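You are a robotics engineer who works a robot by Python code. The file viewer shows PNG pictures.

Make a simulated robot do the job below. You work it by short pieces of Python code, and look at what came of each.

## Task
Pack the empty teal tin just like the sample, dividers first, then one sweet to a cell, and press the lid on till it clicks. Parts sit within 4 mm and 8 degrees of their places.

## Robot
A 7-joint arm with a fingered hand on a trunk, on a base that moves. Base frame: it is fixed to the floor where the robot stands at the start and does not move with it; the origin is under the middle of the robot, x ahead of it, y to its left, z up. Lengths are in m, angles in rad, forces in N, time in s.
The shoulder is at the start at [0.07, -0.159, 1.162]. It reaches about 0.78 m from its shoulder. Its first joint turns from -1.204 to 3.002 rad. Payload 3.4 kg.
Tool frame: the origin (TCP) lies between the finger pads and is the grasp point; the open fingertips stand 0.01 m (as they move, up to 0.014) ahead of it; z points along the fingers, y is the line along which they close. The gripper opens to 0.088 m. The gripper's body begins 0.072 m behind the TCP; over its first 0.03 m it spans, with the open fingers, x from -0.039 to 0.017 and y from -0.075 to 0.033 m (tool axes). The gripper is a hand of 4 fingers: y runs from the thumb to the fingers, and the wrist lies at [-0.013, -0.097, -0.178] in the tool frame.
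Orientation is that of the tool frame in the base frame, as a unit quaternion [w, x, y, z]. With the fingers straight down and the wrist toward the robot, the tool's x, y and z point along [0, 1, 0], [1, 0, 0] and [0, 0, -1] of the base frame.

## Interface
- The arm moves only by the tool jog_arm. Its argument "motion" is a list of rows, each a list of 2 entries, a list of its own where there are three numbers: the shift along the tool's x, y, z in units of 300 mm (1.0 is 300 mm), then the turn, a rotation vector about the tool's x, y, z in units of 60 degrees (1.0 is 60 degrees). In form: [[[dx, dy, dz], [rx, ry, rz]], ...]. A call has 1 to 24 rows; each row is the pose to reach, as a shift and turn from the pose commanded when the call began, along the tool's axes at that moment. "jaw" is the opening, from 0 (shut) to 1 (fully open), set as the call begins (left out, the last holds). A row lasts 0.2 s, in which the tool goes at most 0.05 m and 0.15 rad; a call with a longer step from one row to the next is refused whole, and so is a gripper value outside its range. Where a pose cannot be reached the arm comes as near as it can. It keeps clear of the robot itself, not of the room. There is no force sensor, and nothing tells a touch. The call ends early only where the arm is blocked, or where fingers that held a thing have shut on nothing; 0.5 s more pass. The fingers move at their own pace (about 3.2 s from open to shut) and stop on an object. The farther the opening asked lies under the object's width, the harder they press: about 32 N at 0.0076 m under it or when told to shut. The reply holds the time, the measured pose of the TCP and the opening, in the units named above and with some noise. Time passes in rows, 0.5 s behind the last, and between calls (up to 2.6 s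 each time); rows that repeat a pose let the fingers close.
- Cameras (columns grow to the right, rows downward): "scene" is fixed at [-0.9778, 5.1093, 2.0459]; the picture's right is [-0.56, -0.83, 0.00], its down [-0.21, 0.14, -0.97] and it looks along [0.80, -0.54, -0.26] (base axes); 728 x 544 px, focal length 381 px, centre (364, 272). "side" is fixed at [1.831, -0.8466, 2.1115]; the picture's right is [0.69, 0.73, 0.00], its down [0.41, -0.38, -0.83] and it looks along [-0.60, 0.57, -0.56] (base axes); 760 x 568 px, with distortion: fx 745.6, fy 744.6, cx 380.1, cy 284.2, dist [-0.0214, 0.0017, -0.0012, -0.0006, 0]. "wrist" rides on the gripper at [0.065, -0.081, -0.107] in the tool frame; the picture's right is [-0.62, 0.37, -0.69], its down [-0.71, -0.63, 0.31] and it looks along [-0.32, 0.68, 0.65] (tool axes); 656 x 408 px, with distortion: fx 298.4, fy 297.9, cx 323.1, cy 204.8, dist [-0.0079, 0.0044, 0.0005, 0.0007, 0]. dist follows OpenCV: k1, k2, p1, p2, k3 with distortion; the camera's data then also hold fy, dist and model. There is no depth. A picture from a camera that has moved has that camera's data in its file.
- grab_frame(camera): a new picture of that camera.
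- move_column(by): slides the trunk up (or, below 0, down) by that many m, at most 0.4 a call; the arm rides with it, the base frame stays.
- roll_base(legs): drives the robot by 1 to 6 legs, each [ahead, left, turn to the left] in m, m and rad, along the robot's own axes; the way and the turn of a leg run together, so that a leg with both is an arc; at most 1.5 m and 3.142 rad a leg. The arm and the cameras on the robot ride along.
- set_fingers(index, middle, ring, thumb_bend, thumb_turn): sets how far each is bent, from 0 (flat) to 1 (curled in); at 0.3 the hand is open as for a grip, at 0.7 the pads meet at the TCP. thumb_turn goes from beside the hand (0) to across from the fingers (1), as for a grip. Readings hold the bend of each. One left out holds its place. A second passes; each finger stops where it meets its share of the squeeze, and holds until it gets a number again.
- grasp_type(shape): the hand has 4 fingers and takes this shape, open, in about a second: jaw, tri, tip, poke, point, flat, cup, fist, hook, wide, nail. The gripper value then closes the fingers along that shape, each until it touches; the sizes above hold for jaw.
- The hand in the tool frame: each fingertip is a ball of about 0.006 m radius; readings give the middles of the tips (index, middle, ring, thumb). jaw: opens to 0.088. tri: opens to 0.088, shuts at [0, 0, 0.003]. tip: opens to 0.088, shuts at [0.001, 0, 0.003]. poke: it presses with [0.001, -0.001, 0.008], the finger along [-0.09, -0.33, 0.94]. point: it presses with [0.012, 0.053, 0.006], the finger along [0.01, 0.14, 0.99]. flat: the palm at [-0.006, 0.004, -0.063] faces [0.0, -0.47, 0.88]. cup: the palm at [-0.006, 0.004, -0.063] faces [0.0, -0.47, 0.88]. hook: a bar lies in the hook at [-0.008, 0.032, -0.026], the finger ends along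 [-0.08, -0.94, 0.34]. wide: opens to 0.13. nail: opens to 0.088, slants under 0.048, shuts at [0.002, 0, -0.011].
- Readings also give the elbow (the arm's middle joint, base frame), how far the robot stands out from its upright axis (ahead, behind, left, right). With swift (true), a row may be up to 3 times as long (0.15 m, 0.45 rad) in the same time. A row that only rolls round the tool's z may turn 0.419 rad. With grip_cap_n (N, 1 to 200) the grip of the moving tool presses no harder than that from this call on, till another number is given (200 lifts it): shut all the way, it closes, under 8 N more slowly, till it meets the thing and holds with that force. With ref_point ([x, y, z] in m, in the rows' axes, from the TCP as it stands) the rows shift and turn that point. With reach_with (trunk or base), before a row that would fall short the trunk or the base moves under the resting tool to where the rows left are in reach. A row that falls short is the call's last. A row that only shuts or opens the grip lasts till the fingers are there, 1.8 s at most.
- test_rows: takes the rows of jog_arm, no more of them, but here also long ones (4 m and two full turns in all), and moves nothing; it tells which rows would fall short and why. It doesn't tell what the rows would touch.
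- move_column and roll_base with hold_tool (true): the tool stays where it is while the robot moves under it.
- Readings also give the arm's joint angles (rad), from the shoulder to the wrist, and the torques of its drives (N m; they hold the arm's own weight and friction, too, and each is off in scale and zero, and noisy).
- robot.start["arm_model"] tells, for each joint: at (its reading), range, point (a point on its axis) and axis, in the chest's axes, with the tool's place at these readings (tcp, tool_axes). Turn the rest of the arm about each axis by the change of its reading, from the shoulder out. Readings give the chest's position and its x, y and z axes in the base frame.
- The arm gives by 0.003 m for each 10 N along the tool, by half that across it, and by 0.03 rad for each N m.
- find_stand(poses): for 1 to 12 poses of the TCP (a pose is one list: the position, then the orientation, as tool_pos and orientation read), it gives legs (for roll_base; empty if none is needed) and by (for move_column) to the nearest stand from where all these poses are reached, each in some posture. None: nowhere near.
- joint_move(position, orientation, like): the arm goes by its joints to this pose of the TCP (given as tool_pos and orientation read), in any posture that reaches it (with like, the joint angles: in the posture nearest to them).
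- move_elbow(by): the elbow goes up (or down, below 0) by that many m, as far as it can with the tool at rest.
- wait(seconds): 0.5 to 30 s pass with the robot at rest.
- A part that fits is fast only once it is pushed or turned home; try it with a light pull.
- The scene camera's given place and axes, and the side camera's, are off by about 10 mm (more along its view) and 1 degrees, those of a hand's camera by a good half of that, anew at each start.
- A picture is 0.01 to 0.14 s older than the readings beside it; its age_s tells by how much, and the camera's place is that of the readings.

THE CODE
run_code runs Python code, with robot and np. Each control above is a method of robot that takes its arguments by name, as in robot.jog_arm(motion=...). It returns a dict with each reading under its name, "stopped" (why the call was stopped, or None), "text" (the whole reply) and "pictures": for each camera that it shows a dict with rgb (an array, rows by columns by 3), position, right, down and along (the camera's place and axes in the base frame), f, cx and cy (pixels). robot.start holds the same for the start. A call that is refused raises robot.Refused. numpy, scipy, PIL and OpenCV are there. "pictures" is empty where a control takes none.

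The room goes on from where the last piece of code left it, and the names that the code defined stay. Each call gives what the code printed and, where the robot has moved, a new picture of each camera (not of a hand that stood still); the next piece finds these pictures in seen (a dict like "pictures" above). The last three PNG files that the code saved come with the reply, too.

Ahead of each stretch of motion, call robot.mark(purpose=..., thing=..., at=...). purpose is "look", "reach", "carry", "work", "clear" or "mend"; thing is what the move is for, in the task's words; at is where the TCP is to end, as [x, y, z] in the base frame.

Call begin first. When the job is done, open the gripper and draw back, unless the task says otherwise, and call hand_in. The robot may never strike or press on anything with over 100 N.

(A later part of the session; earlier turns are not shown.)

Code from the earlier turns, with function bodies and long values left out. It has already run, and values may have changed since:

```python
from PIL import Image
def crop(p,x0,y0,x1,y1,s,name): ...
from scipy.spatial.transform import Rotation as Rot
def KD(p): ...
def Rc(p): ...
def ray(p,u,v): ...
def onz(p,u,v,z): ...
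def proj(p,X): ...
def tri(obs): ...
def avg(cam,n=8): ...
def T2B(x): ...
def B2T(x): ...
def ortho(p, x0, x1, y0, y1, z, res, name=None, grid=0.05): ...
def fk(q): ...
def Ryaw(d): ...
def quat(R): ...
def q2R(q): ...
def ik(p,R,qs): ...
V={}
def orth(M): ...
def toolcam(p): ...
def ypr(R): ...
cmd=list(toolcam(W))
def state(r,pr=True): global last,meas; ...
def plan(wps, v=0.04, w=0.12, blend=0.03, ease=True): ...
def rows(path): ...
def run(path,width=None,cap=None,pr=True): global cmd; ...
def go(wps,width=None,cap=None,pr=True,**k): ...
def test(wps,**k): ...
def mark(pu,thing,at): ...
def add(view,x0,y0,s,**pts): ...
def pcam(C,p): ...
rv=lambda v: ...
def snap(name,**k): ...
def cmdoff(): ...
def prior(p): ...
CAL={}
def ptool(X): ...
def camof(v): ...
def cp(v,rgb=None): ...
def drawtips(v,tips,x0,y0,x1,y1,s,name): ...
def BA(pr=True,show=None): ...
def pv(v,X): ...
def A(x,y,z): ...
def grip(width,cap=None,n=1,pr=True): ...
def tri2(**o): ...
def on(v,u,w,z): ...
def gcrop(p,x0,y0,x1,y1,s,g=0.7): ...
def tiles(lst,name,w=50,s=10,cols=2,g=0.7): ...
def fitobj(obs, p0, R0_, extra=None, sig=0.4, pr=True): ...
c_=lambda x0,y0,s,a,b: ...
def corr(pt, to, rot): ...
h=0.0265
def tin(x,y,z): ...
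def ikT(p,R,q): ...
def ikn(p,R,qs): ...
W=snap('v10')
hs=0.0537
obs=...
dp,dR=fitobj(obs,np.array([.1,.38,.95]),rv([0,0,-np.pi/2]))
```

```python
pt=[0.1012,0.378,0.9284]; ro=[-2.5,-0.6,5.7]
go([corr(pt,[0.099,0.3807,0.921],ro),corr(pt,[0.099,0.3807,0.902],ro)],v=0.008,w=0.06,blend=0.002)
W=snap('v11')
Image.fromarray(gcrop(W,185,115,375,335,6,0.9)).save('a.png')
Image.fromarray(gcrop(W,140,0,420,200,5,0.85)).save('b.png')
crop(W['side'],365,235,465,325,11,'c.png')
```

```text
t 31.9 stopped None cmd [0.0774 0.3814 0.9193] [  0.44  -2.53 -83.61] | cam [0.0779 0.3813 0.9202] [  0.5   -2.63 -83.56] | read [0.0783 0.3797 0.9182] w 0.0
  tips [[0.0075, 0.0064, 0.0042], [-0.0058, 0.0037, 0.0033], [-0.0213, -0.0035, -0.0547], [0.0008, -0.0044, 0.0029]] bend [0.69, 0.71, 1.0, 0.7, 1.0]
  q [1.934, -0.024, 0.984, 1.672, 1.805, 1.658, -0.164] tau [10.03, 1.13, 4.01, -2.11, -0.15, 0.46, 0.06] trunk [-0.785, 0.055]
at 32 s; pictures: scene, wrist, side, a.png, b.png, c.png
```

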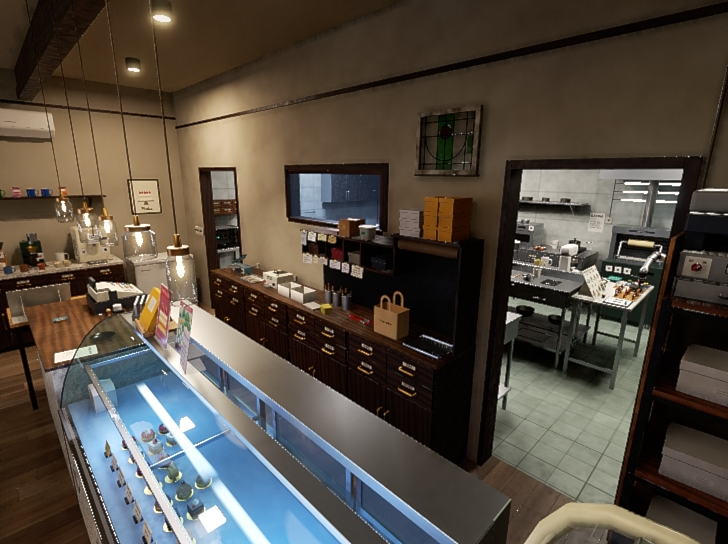

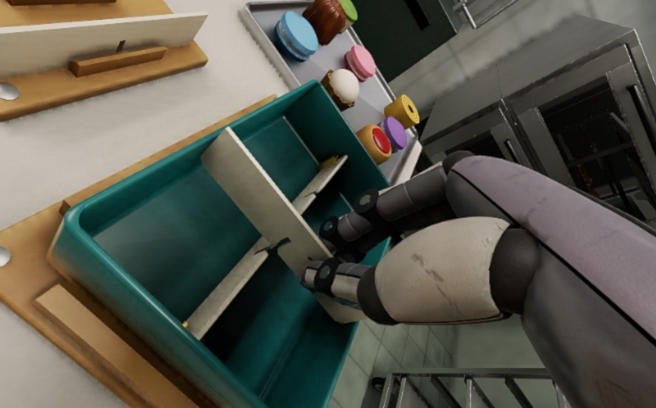

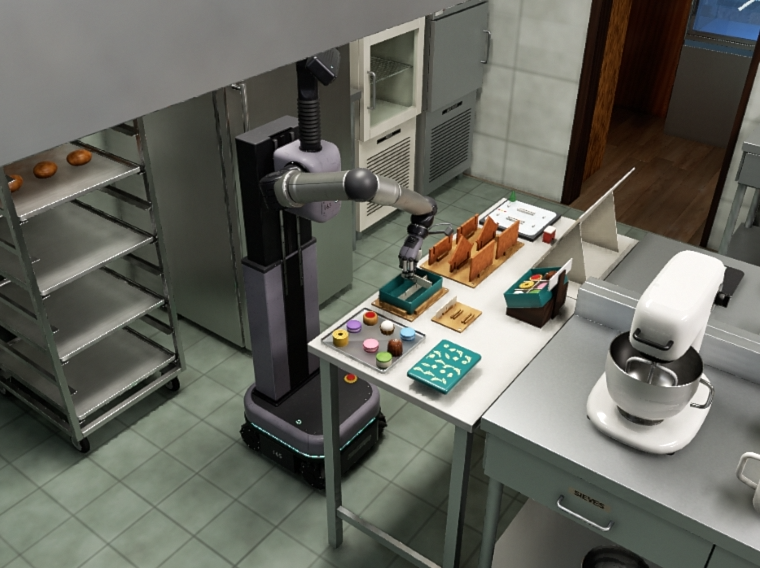

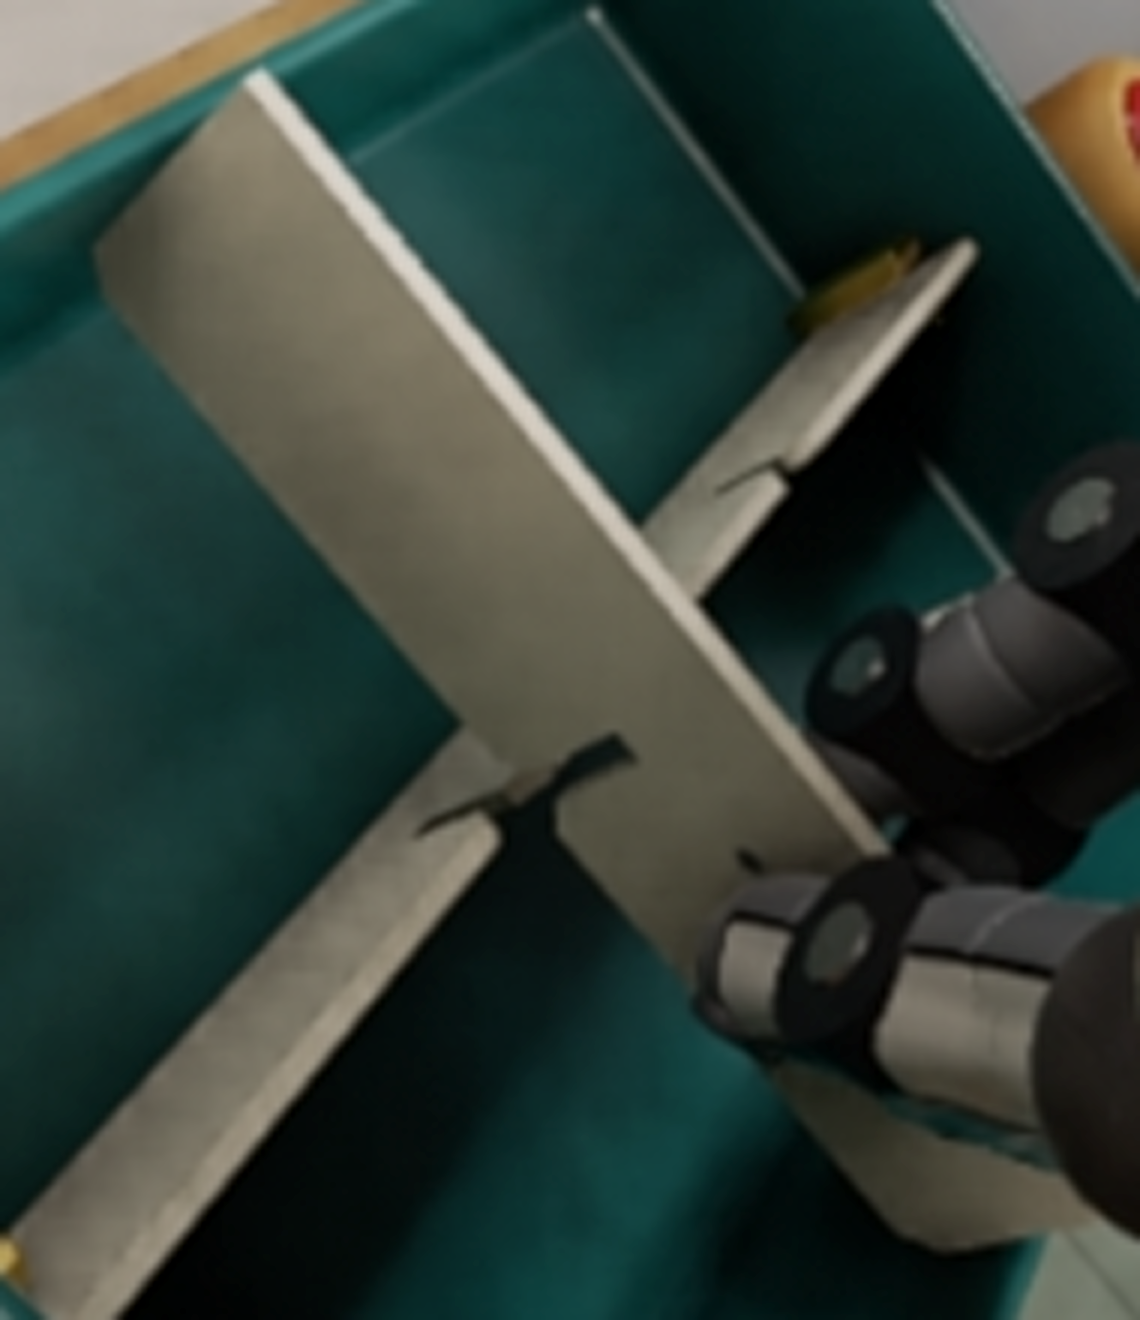

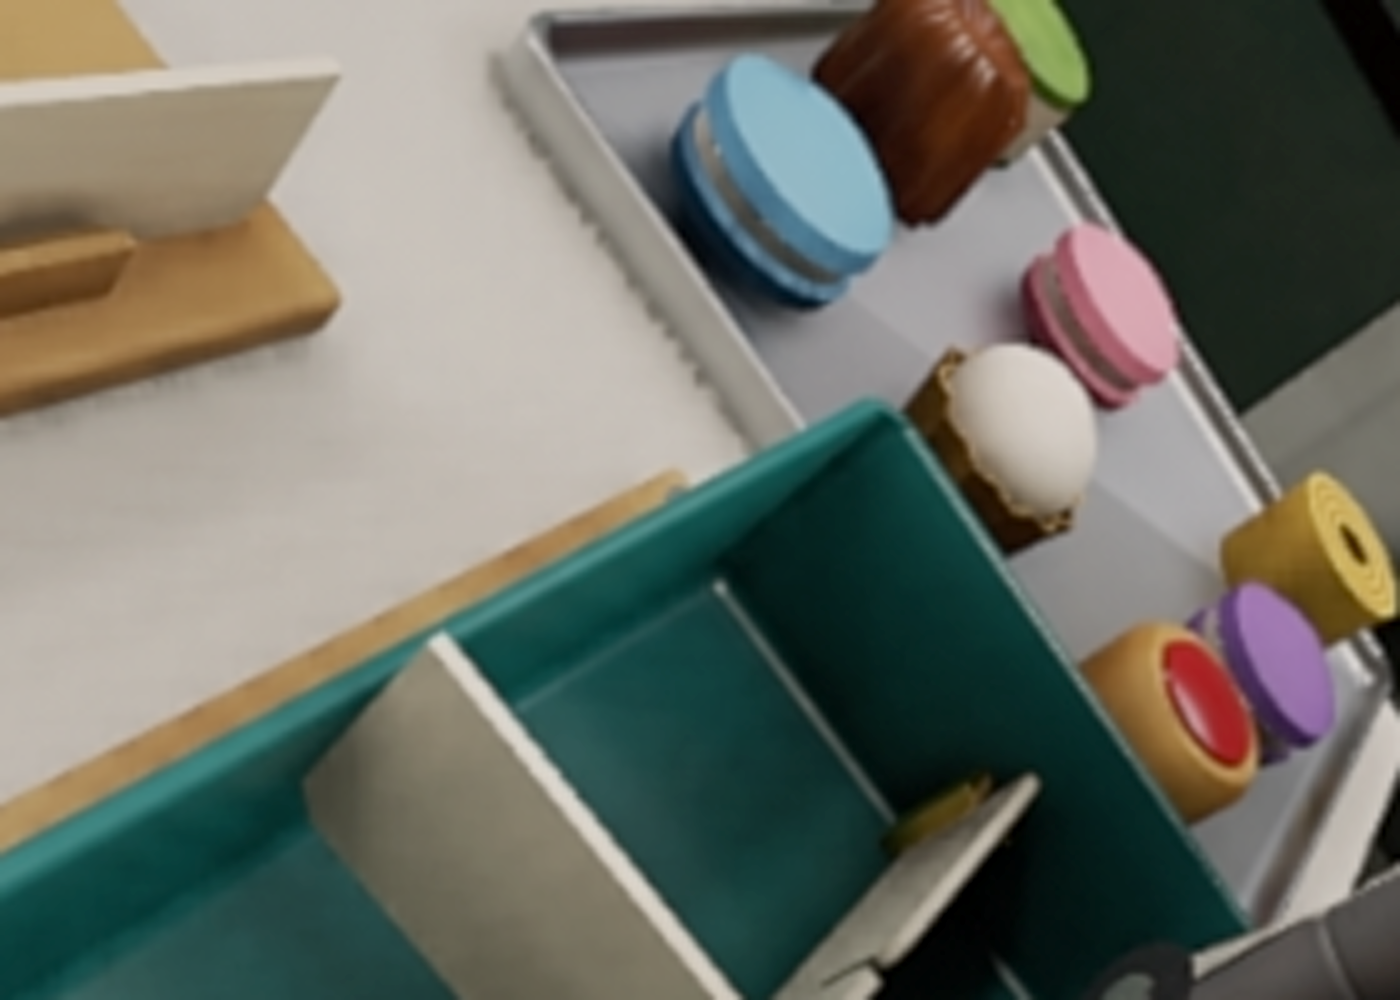

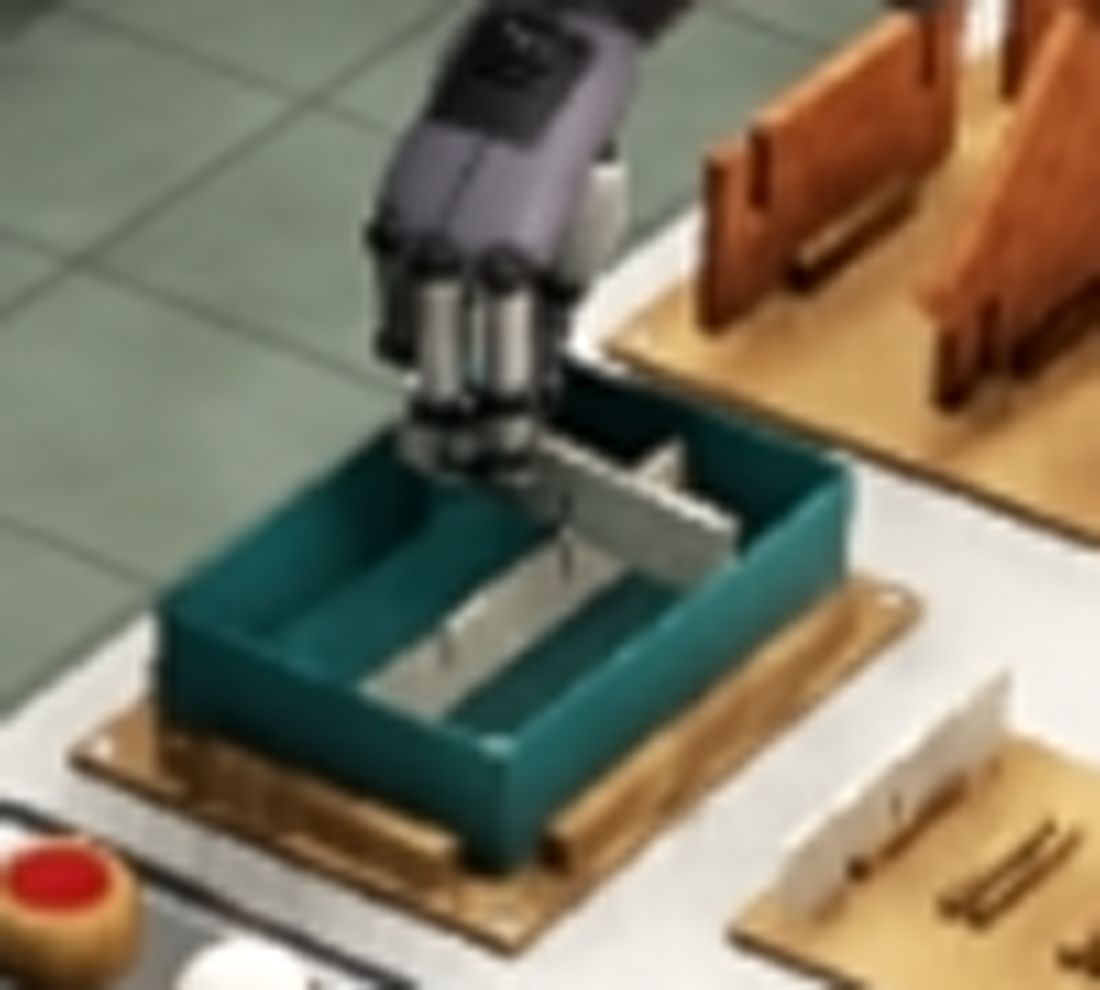

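```python
add('v11',140,0,5,bR=(334,66),rkR=(339,300),blue=(806,155),pink=(1124,299),ring=(1352,545),purple=(1286,660),jam=(1207,702),ER=(1032,779),d1=(980,785))
add('v11',0,0,1,scr=(7.5,91.5))
BA(show=['c1','c2','d1','d2','ER'])
obs=[('v11',np.array([0,hs,0]),c_(185,115,6,253,74)),
     ('v11',(np.array([-.0012,hs,0]),[0,0,1]),c_(185,115,6,95,250)),
     ('v11',(np.array([-.0012,-hs,0]),[0,0,1]),c_(185,115,6,960,1252)),
     ('v11',(np.array([-.0012,-hs,0]),[0,0,1]),c_(185,115,6,1090,1228)),
     ('v11',(np.array([-.0012,0,0]),[0,0,1]),c_(185,115,6,627,746)),
     ('v11',(np.array([0,0,0]),[0,1,0]),c_(185,115,6,876,850)),
     ('v11',(np.array([-.0012,0,-h]),[0,1,0]),c_(185,115,6,108,306)),
     ('v11',(np.array([-.0012,0,-h]),[0,1,0]),c_(185,115,6,900,1236)),
     ('S',np.array([0,hs,0]),c_(365,235,11,737,526))]
dp,dR=fitobj(obs,np.array([.1,.38,.93]),rv([0,0,-np.pi/2]))
print(Rot.from_matrix(dR@rv([0,0,np.pi/2])).as_rotvec(degrees=True),dp+dR@[0,0,-h])
zt=CAL['X']['ER'][2]
print('slot mouth',on('v11',*c_(185,115,6,490,840),zt),on('v11',*c_(185,115,6,782,488),zt),on('v11',*c_(185,115,6,800,460),zt))
```

```text
mount mm [0.5363 5.6504 7.9599] +- [0.4012 0.4334 0.508 ] deg [-0.0009  0.4122 -0.1834] +- [0.0897 0.0981 0.1147]
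side [ 1.1 -0.9  0.2  0.8  0.1  0.3]
v0 [ 0.8 -0.4 -0.1 -1.5 -0.4 -1. ] tool-cmd mm [ 0.7 -1.1 -0.7] [-0.03  0.02  0.44]
v1 [ 0.8 -0.5 -1.4 -0.  -0.1  0.3] tool-cmd mm [ 1.5 -0.9 -2.3] [-0.1   0.08 -0.08]
v10 [ 0.2  1.7  2.8 -0.  -1.8  0.3] tool-cmd mm [ 1.1 -0.2  1.7] [  0.02   0.04 -89.43]
v11 [ 0.7  1.   2.   0.5  0.3 -0.8] tool-cmd mm [ 0.9 -0.1  0.7] [  0.45  -2.52 -83.66]
v2 [-1.5  0.5 -0.3 -0.3  0.1 -0.3] tool-cmd mm [-1.  -0.2 -0.9] [-0.18  0.21 -0.11]
v3 [-0.3 -1.8 -0.9  0.1  0.7  1.7] tool-cmd mm [ 0.  -1.9 -1.9] [-0.05  0.15  0.03]
v4 [-0.2 -0.3  0.1  0.4 -0.6  1.1] tool-cmd mm [-0.1 -0.5 -1. ] [-0.07  0.06 -0.06]
v5 [ 1.2 -0.2 -0.3  0.4 -0.7  1.1] tool-cmd mm [ 0.4 -0.6 -0.8] [-0.02 -0.06 -0.05]
v6 [-0.5 -0.4 -0.2 -0.8  1.4 -1. ] tool-cmd mm [-1.  -0.9 -0.6] [-0.54 -1.61  0.9 ]
v7 [-1.  -0.4 -0.8 -0.6  0.5 -0.7] tool-cmd mm [-0.6 -1.1 -1.1] [ 0.42 -2.46  2.01]
v8 [-0.8  0.2 -0.5  1.2 -1.   0.4] tool-cmd mm [-1.8 -1.3  1.5] [ 0.29 -2.9   1.72]
v9 [ 0.5  0.5  0.9  0.  -0.6 -0.6] tool-cmd mm [0.7 0.4 0.3] [ 0.27  0.12 -0.22]
c1 [0.103  0.4314 0.8921] [0.4 0.4 0.8] {'v1': 0.4, 'S': 0.6, 'v5': 0.2, 'v10': 0.5}
c2 [0.0927 0.4313 0.8931] [0.5 0.4 0.8] {'v1': 0.3, 'S': 0.2, 'v5': 0.1, 'v6': 0.2, 'v7': 0.3, 'v8': 0.3}
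d1 [0.1041 0.2759 0.8934] [0.4 0.6 0.7] {'v5': 0.4, 'v1': 0.5, 'v10': 0.5, 'v11': 0.8}
d2 [0.0949 0.2749 0.8916] [0.5 0.7 0.8] {'v5': 0.4, 'v1': 0.3, 'v6': 0.5, 'v7': 0.1}
ER [0.0994 0.2717 0.8989] [0.4 0.6 0.7] {'v10': 0.2, 'v8': 0.3, 'v11': 0.5}
tips [ 0.9 -0.8 -0.6 -0.6 -1.  -0.1 -0.8  0.3 -0.2  1.2  1.3 -4.1]
pos [0.0992 0.3795 0.9268] rot [ -1.53   1.79 -91.51] sd [0.2 0.3 0.3] [0.6 0.3 0.3] res [-0.1  0.1  0.3  0.2 -0.2 -0.2 -0.2 -0.1  0.1 -0.7  0.4]
[ 0.1679  2.1029 -1.517 ] [0.0982 0.3796 0.9003]
slot mouth [0.0978 0.3851 0.8989] [0.0979 0.33   0.8989] [0.0984 0.325  0.8989]
at 32 s; pictures: none, as the robot has not moved
```

```python
pt=[0.0982,0.3796,0.9003]; ro=[0,-1.6,2.0]
go([corr(pt,[0.0982,0.3806,0.896],ro),corr(pt,[0.0982,0.3806,0.8708],ro)],v=0.005,blend=0.001)
W=snap('v12'); W['contact']=True
Image.fromarray(gcrop(W,185,115,375,335,6,0.8)).save('a.png')
crop(W['side'],365,235,465,325,11,'c.png')
```

```text
t 33.8 stopped None cmd [0.0769 0.3816 0.8892] [  2.03  -2.74 -81.68] | cam [0.0769 0.3826 0.8923] [  2.09  -2.78 -81.73] | read [0.0759 0.3806 0.8904] w 0.0
  tips [[0.0067, 0.0056, 0.0027], [-0.0058, 0.0037, 0.0033], [-0.0213, -0.0035, -0.0547], [0.0008, -0.0044, 0.0029]] bend [0.7, 0.71, 1.0, 0.7, 1.0]
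  q [1.885, -0.058, 0.941, 1.674, 1.738, 1.604, -0.127] tau [8.95, 0.74, 3.34, -1.73, -0.09, 0.01, 0.05] trunk [-0.785, 0.055]
at 34 s; pictures: scene, wrist, side, a.png, c.png
```

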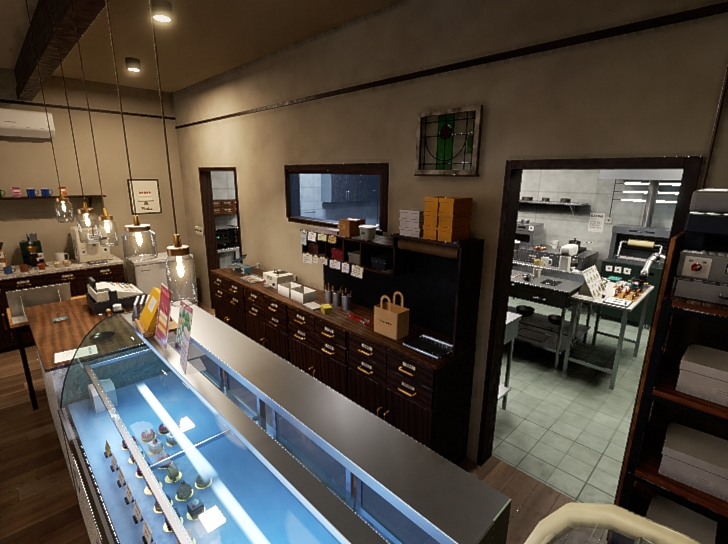

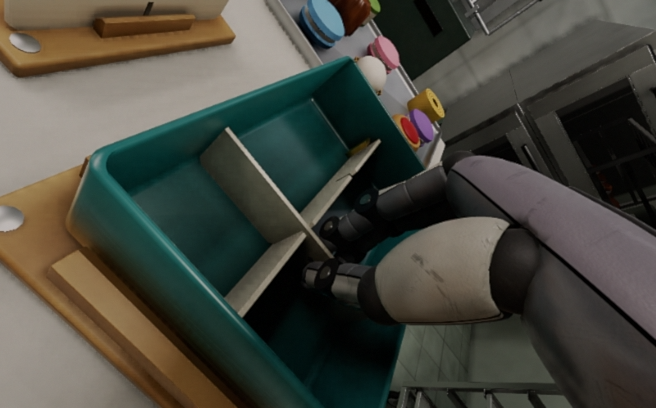

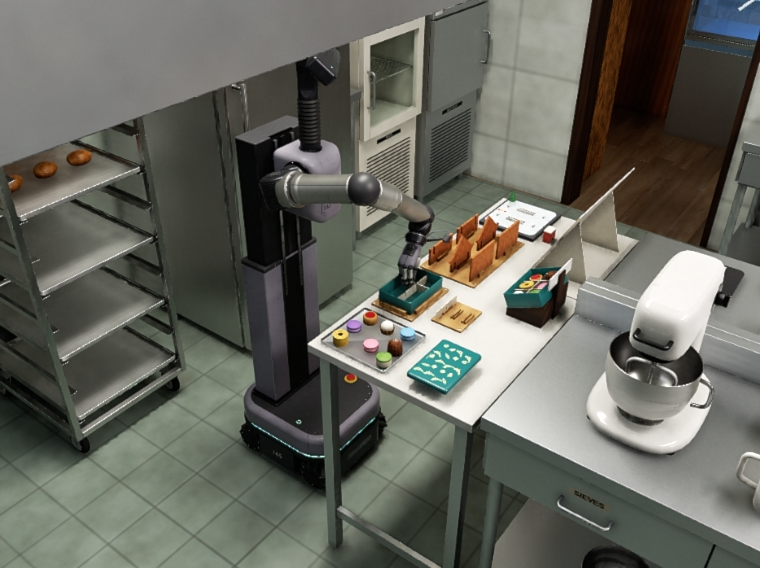

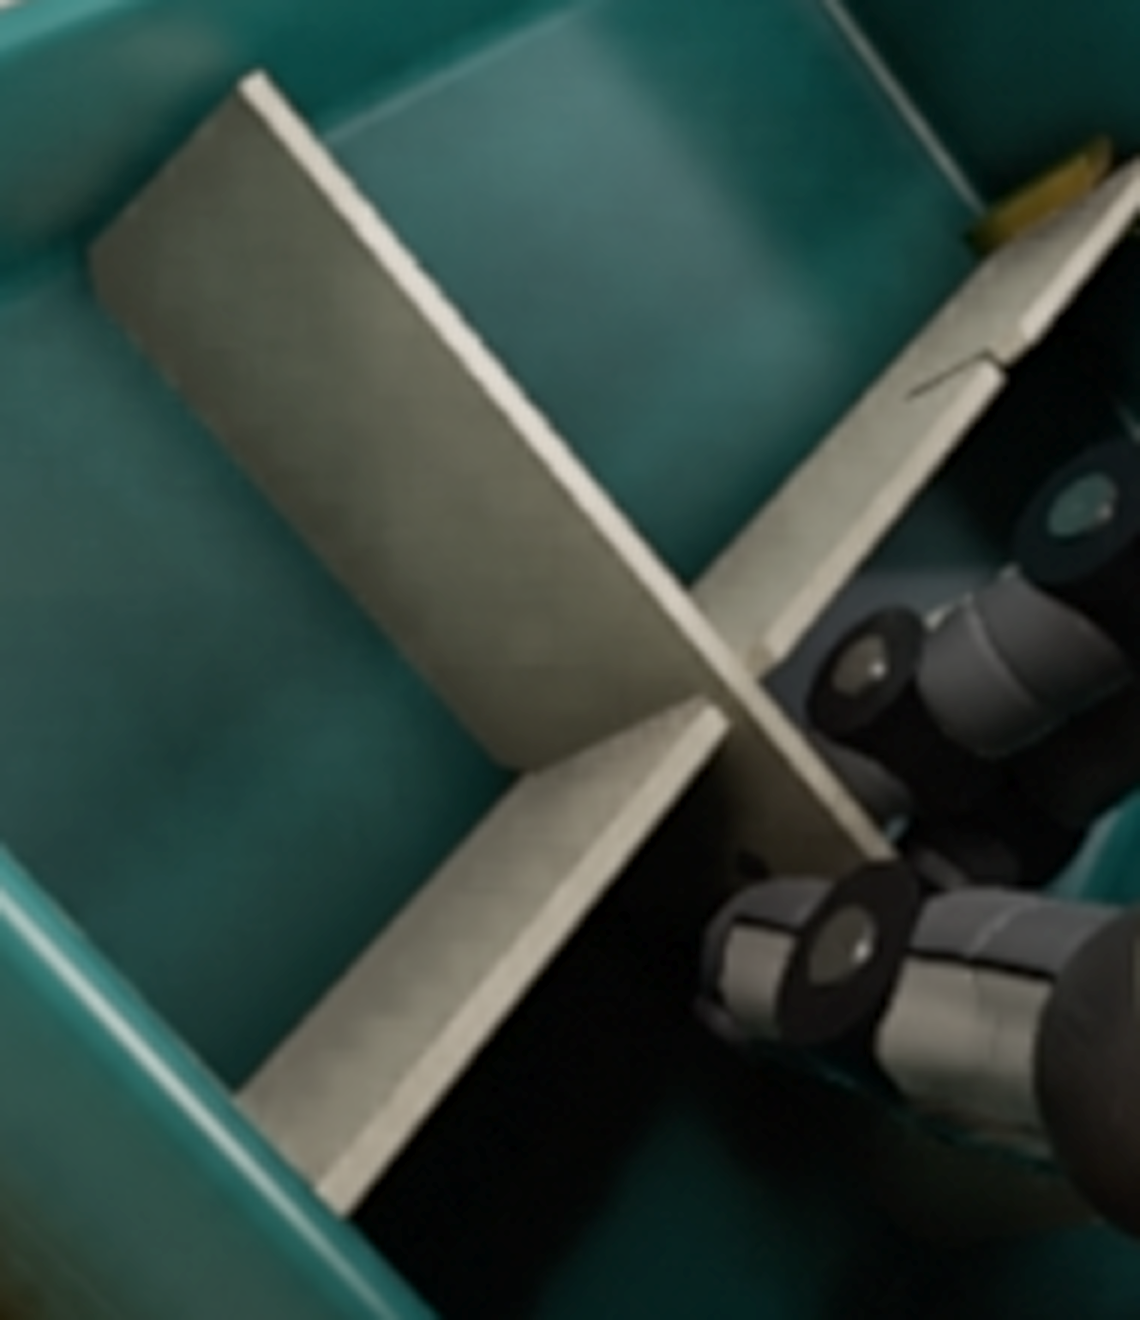

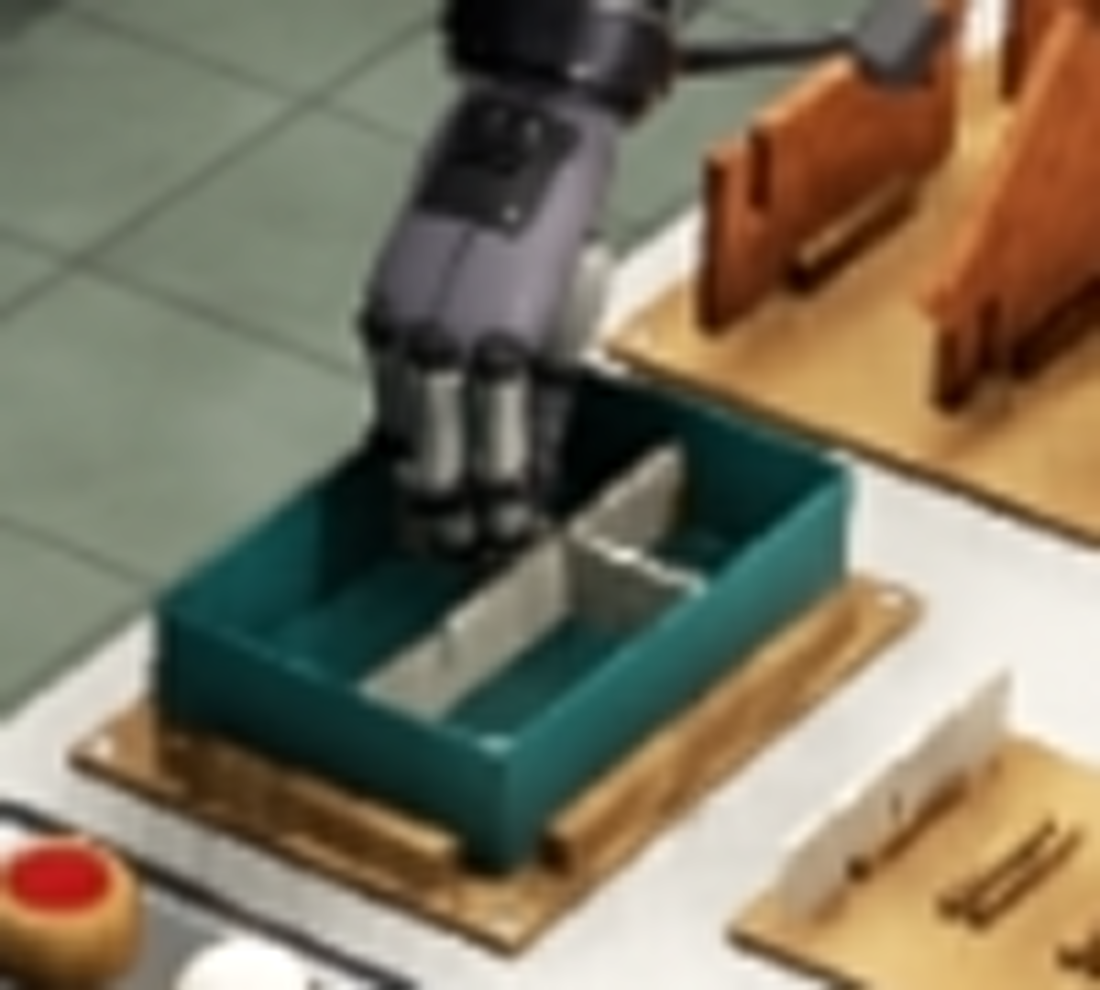

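```python
mark('clear','short divider',[0.077,0.381,0.945])
grip(0.018)
mark('reach','second short divider',[0.2245,0.334,0.888])
go([(cmd[0]+[0,0,0.058],cmd[1]),(A(0.2245,0.334,0.94),Ryaw(0.3)),(A(0.2245,0.334,0.905),Ryaw(0.3))],v=0.035,w=0.14,blend=0.022)
W=snap('v13')
print(pv('v13',[CAL['X']['bL'],CAL['X']['bR'],CAL['X']['scr']]))
Image.fromarray(gcrop(W,100,120,440,408,4)).save('a.png')
crop(W['side'],365,235,465,325,11,'c.png')
```

```text
t 35.1 stopped None cmd [0.0769 0.3816 0.8892] [  2.03  -2.74 -81.68] | cam [0.0775 0.3821 0.8898] [  1.96  -2.72 -81.58] | read [0.0771 0.3832 0.8886] w 0.0176
  tips [[0.007, 0.0151, 0.0033], [-0.0069, 0.0152, 0.0032], [-0.0212, -0.0056, -0.0475], [-0.0001, -0.0159, 0.0029]] bend [0.62, 0.62, 0.96, 0.62, 1.0]
  q [1.881, -0.058, 0.939, 1.674, 1.737, 1.6, -0.126] tau [10.72, 1.46, 4.14, -1.68, -0.07, 0.45, 0.04] trunk [-0.785, 0.055]
t 38.5 stopped None cmd [0.2245 0.3347 0.906 ] [0.  0.  0.3] | cam [0.2239 0.3353 0.9078] [0.06 0.02 0.26] | read [0.2244 0.3353 0.9052] w 0.0178
  tips [[0.007, 0.0151, 0.0033], [-0.0069, 0.0152, 0.0032], [-0.0212, -0.0056, -0.0475], [-0.0001, -0.0159, 0.0029]] bend [0.62, 0.62, 0.95, 0.62, 1.0]
  q [1.967, 0.396, 0.813, 1.73, 1.079, 0.813, -1.51] tau [11.74, -0.25, 4.76, -2.26, -0.21, -0.04, 0.01] trunk [-0.785, 0.055]
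[[190.2019 161.7836]
 [348.0235 316.9426]
 [161.611  195.0091]]
at 39 s; pictures: scene, wrist, side, a.png, c.png
```

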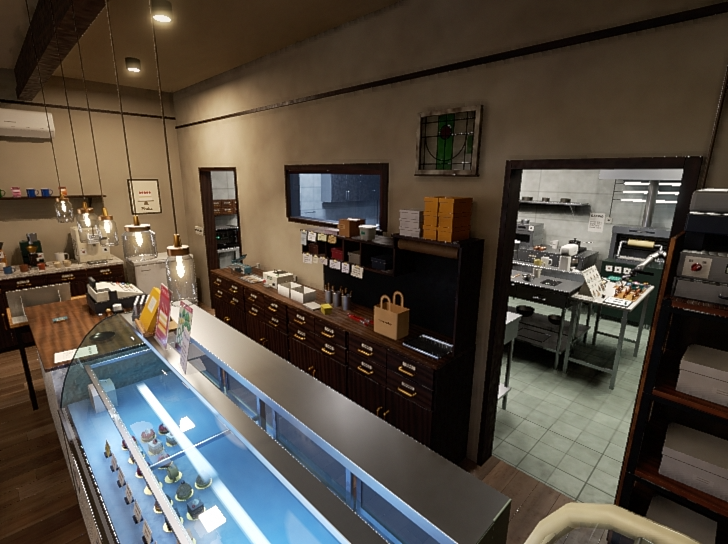

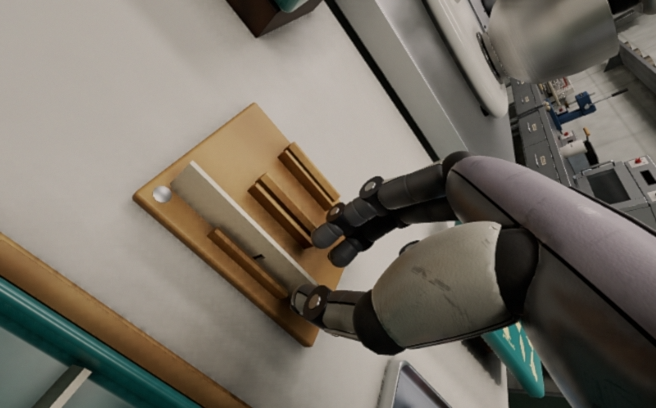

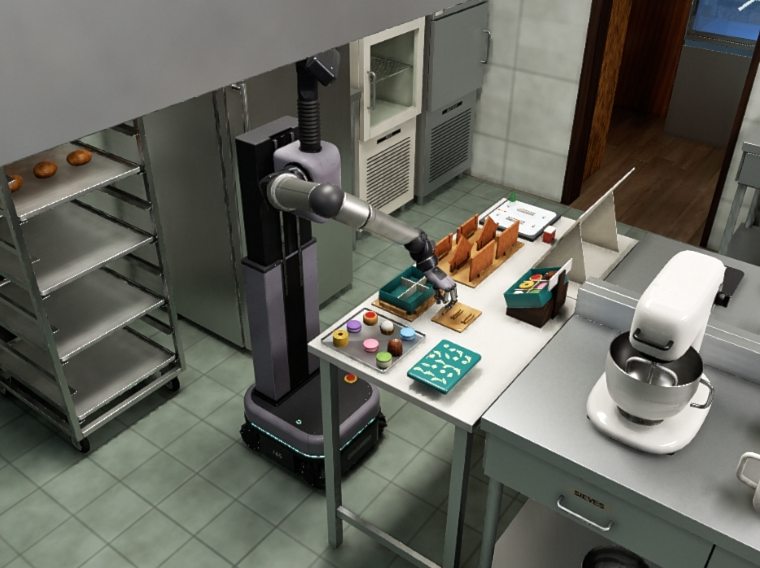

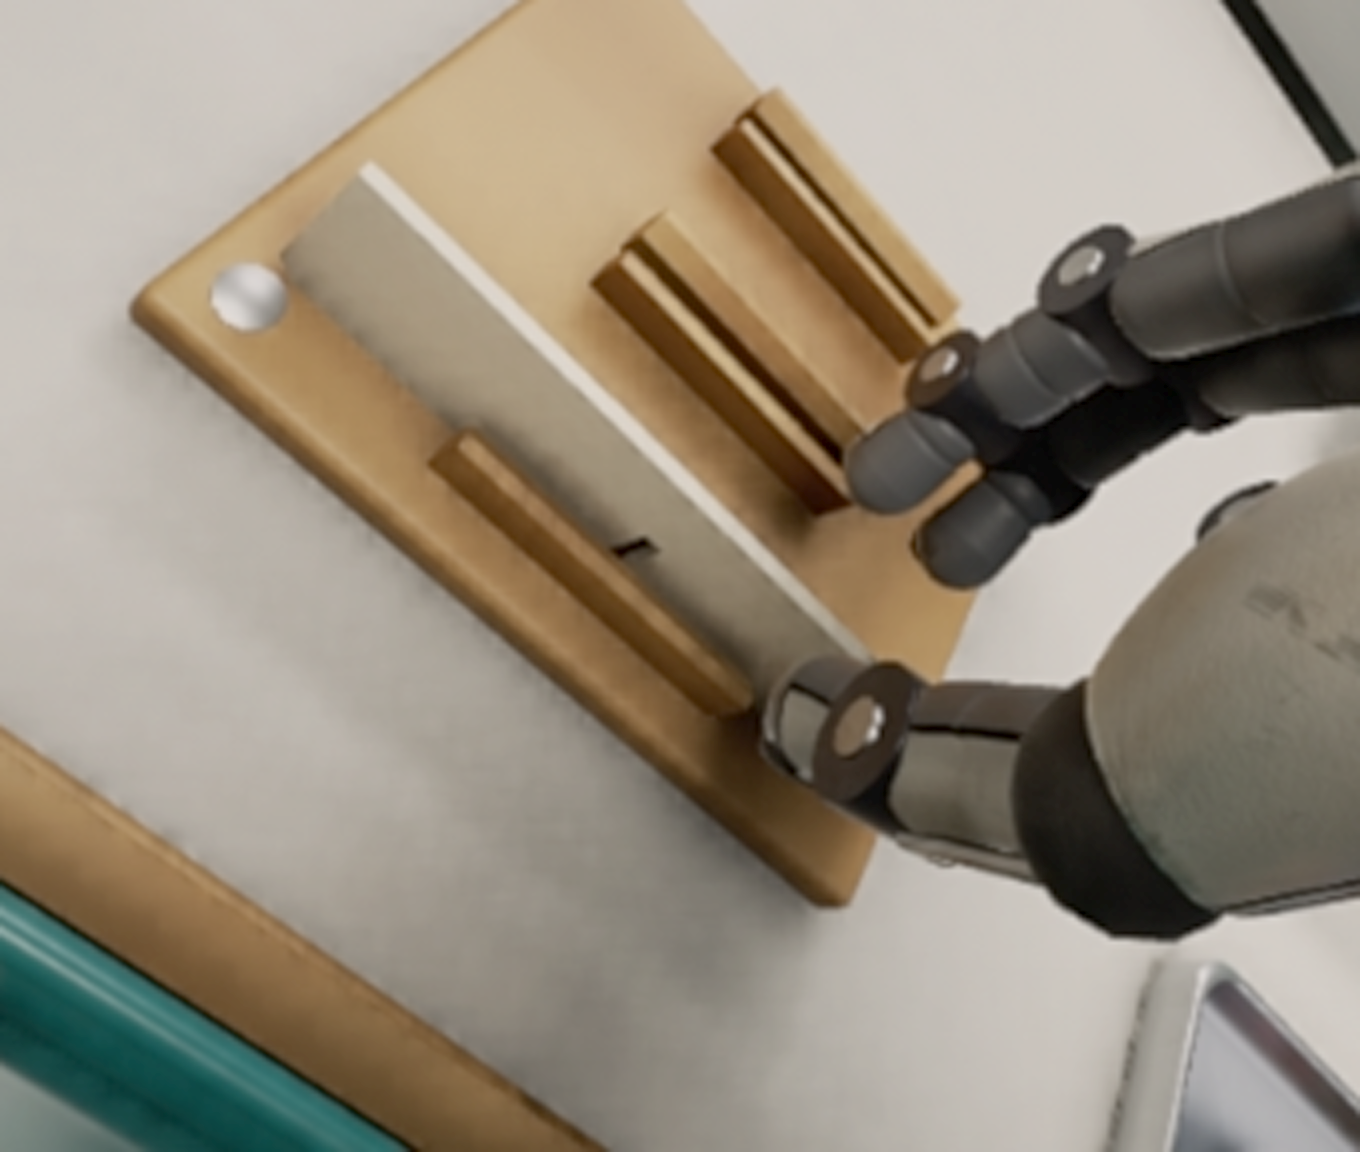

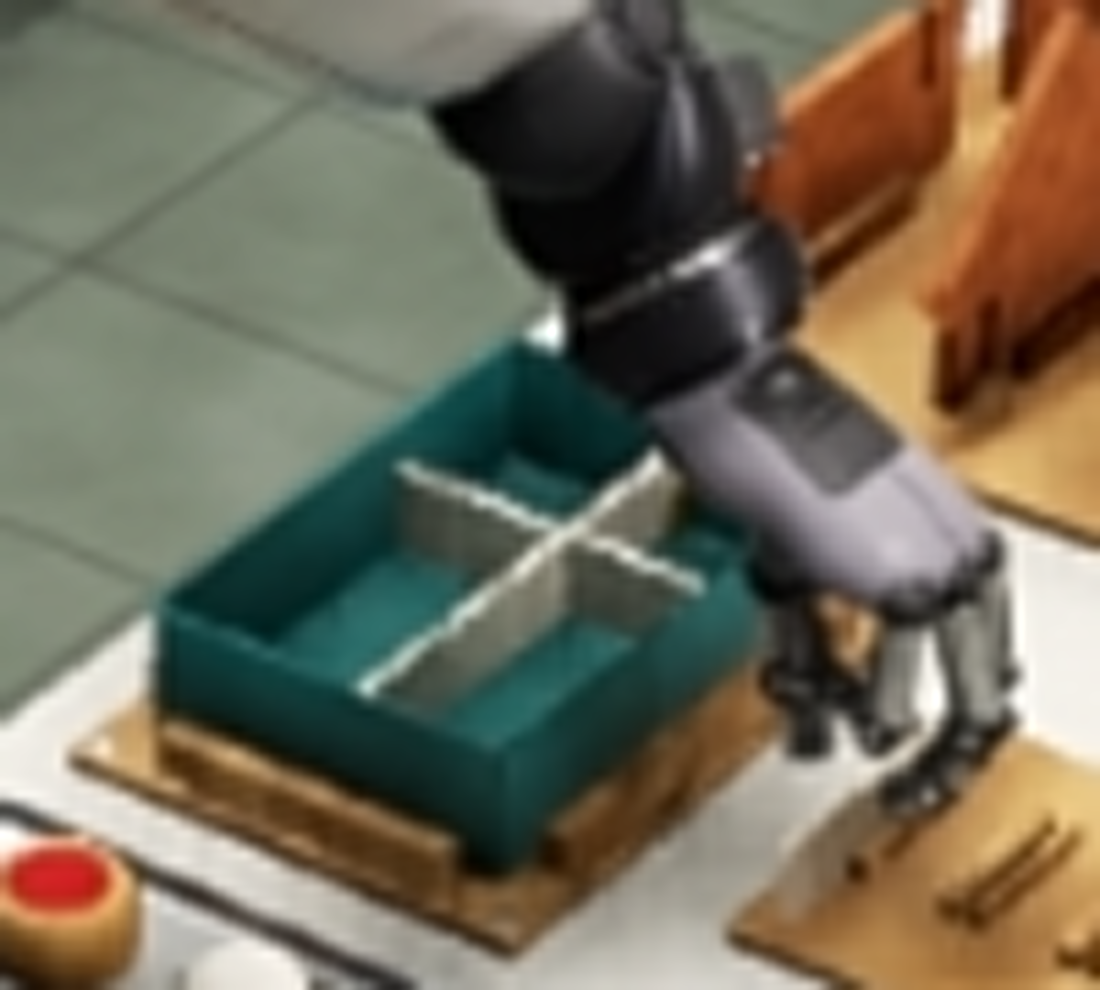

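```python
add('v13',100,120,4,bL=(365,167),scr=(250,297),rl=(710,149),rl2=(589,284)); add('v13',0,0,1,smp=(256,38.8))
go([(A(0.2247,0.334,0.8875),Ryaw(0.3))],v=0.01)
grip(0,cap=15)
mark('carry','second short divider',[0.078,0.326,0.892])
go([(A(0.2247,0.334,0.962),Ryaw(0.3)),([0.078,0.3265,0.943],Ryaw(-87))],v=0.035,w=0.14,blend=0.022)
W=snap('v14')
Image.fromarray(gcrop(W,185,115,375,335,6,0.9)).save('a.png')
Image.fromarray(gcrop(W,100,0,400,220,4.5,0.85)).save('b.png')
crop(W['side'],365,235,465,325,11,'c.png')
```

```text
t 39.4 stopped None cmd [0.2247 0.3347 0.8885] [0.  0.  0.3] | cam [0.2241 0.3333 0.8884] [-0.05  0.04  0.2 ] | read [0.2242 0.334  0.8874] w 0.0178
  tips [[0.007, 0.0151, 0.0033], [-0.0069, 0.0152, 0.0032], [-0.0212, -0.0056, -0.0475], [-0.0001, -0.0159, 0.0029]] bend [0.62, 0.62, 0.95, 0.62, 1.0]
  q [1.925, 0.382, 0.798, 1.709, 1.031, 0.798, -1.473] tau [11.38, -0.54, 4.69, -2.24, -0.39, -0.01, 0.08] trunk [-0.785, 0.055]
t 41.1 stopped None cmd [0.2247 0.3347 0.8885] [0.  0.  0.3] | cam [0.2238 0.3333 0.8879] [-0.04  0.04  0.22] | read [0.224  0.3341 0.8869] w 0.0002
  tips [[0.009, 0.004, 0.0036], [-0.0054, 0.004, 0.0028], [-0.0213, -0.0063, -0.0512], [0.0007, -0.0045, 0.0024]] bend [0.69, 0.7, 0.99, 0.7, 1.0]
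  q [1.923, 0.382, 0.798, 1.707, 1.03, 0.798, -1.471] tau [12.08, -0.64, 4.76, -2.15, -0.2, 0.02, 0.01] trunk [-0.785, 0.055]
t 44.6 stopped None cmd [0.078  0.3265 0.943 ] [  0.   0. -87.] | cam [0.0792 0.3263 0.9434] [ -0.12   0.03 -86.72] | read [0.0784 0.3243 0.9428] w 0.0002
  tips [[0.0066, 0.0042, 0.0026], [-0.0084, 0.004, 0.0036], [-0.021, -0.0025, -0.0564], [-0.0013, -0.0051, 0.0018]] bend [0.7, 0.7, 1.0, 0.7, 1.0]
  q [2.047, 0.175, 0.944, 1.843, 1.826, 1.609, -0.185] tau [10.02, 1.48, 4.3, -2.05, 0.0, 0.52, 0.05] trunk [-0.785, 0.055]
at 45 s; pictures: scene, wrist, side, a.png, b.png, c.png
```

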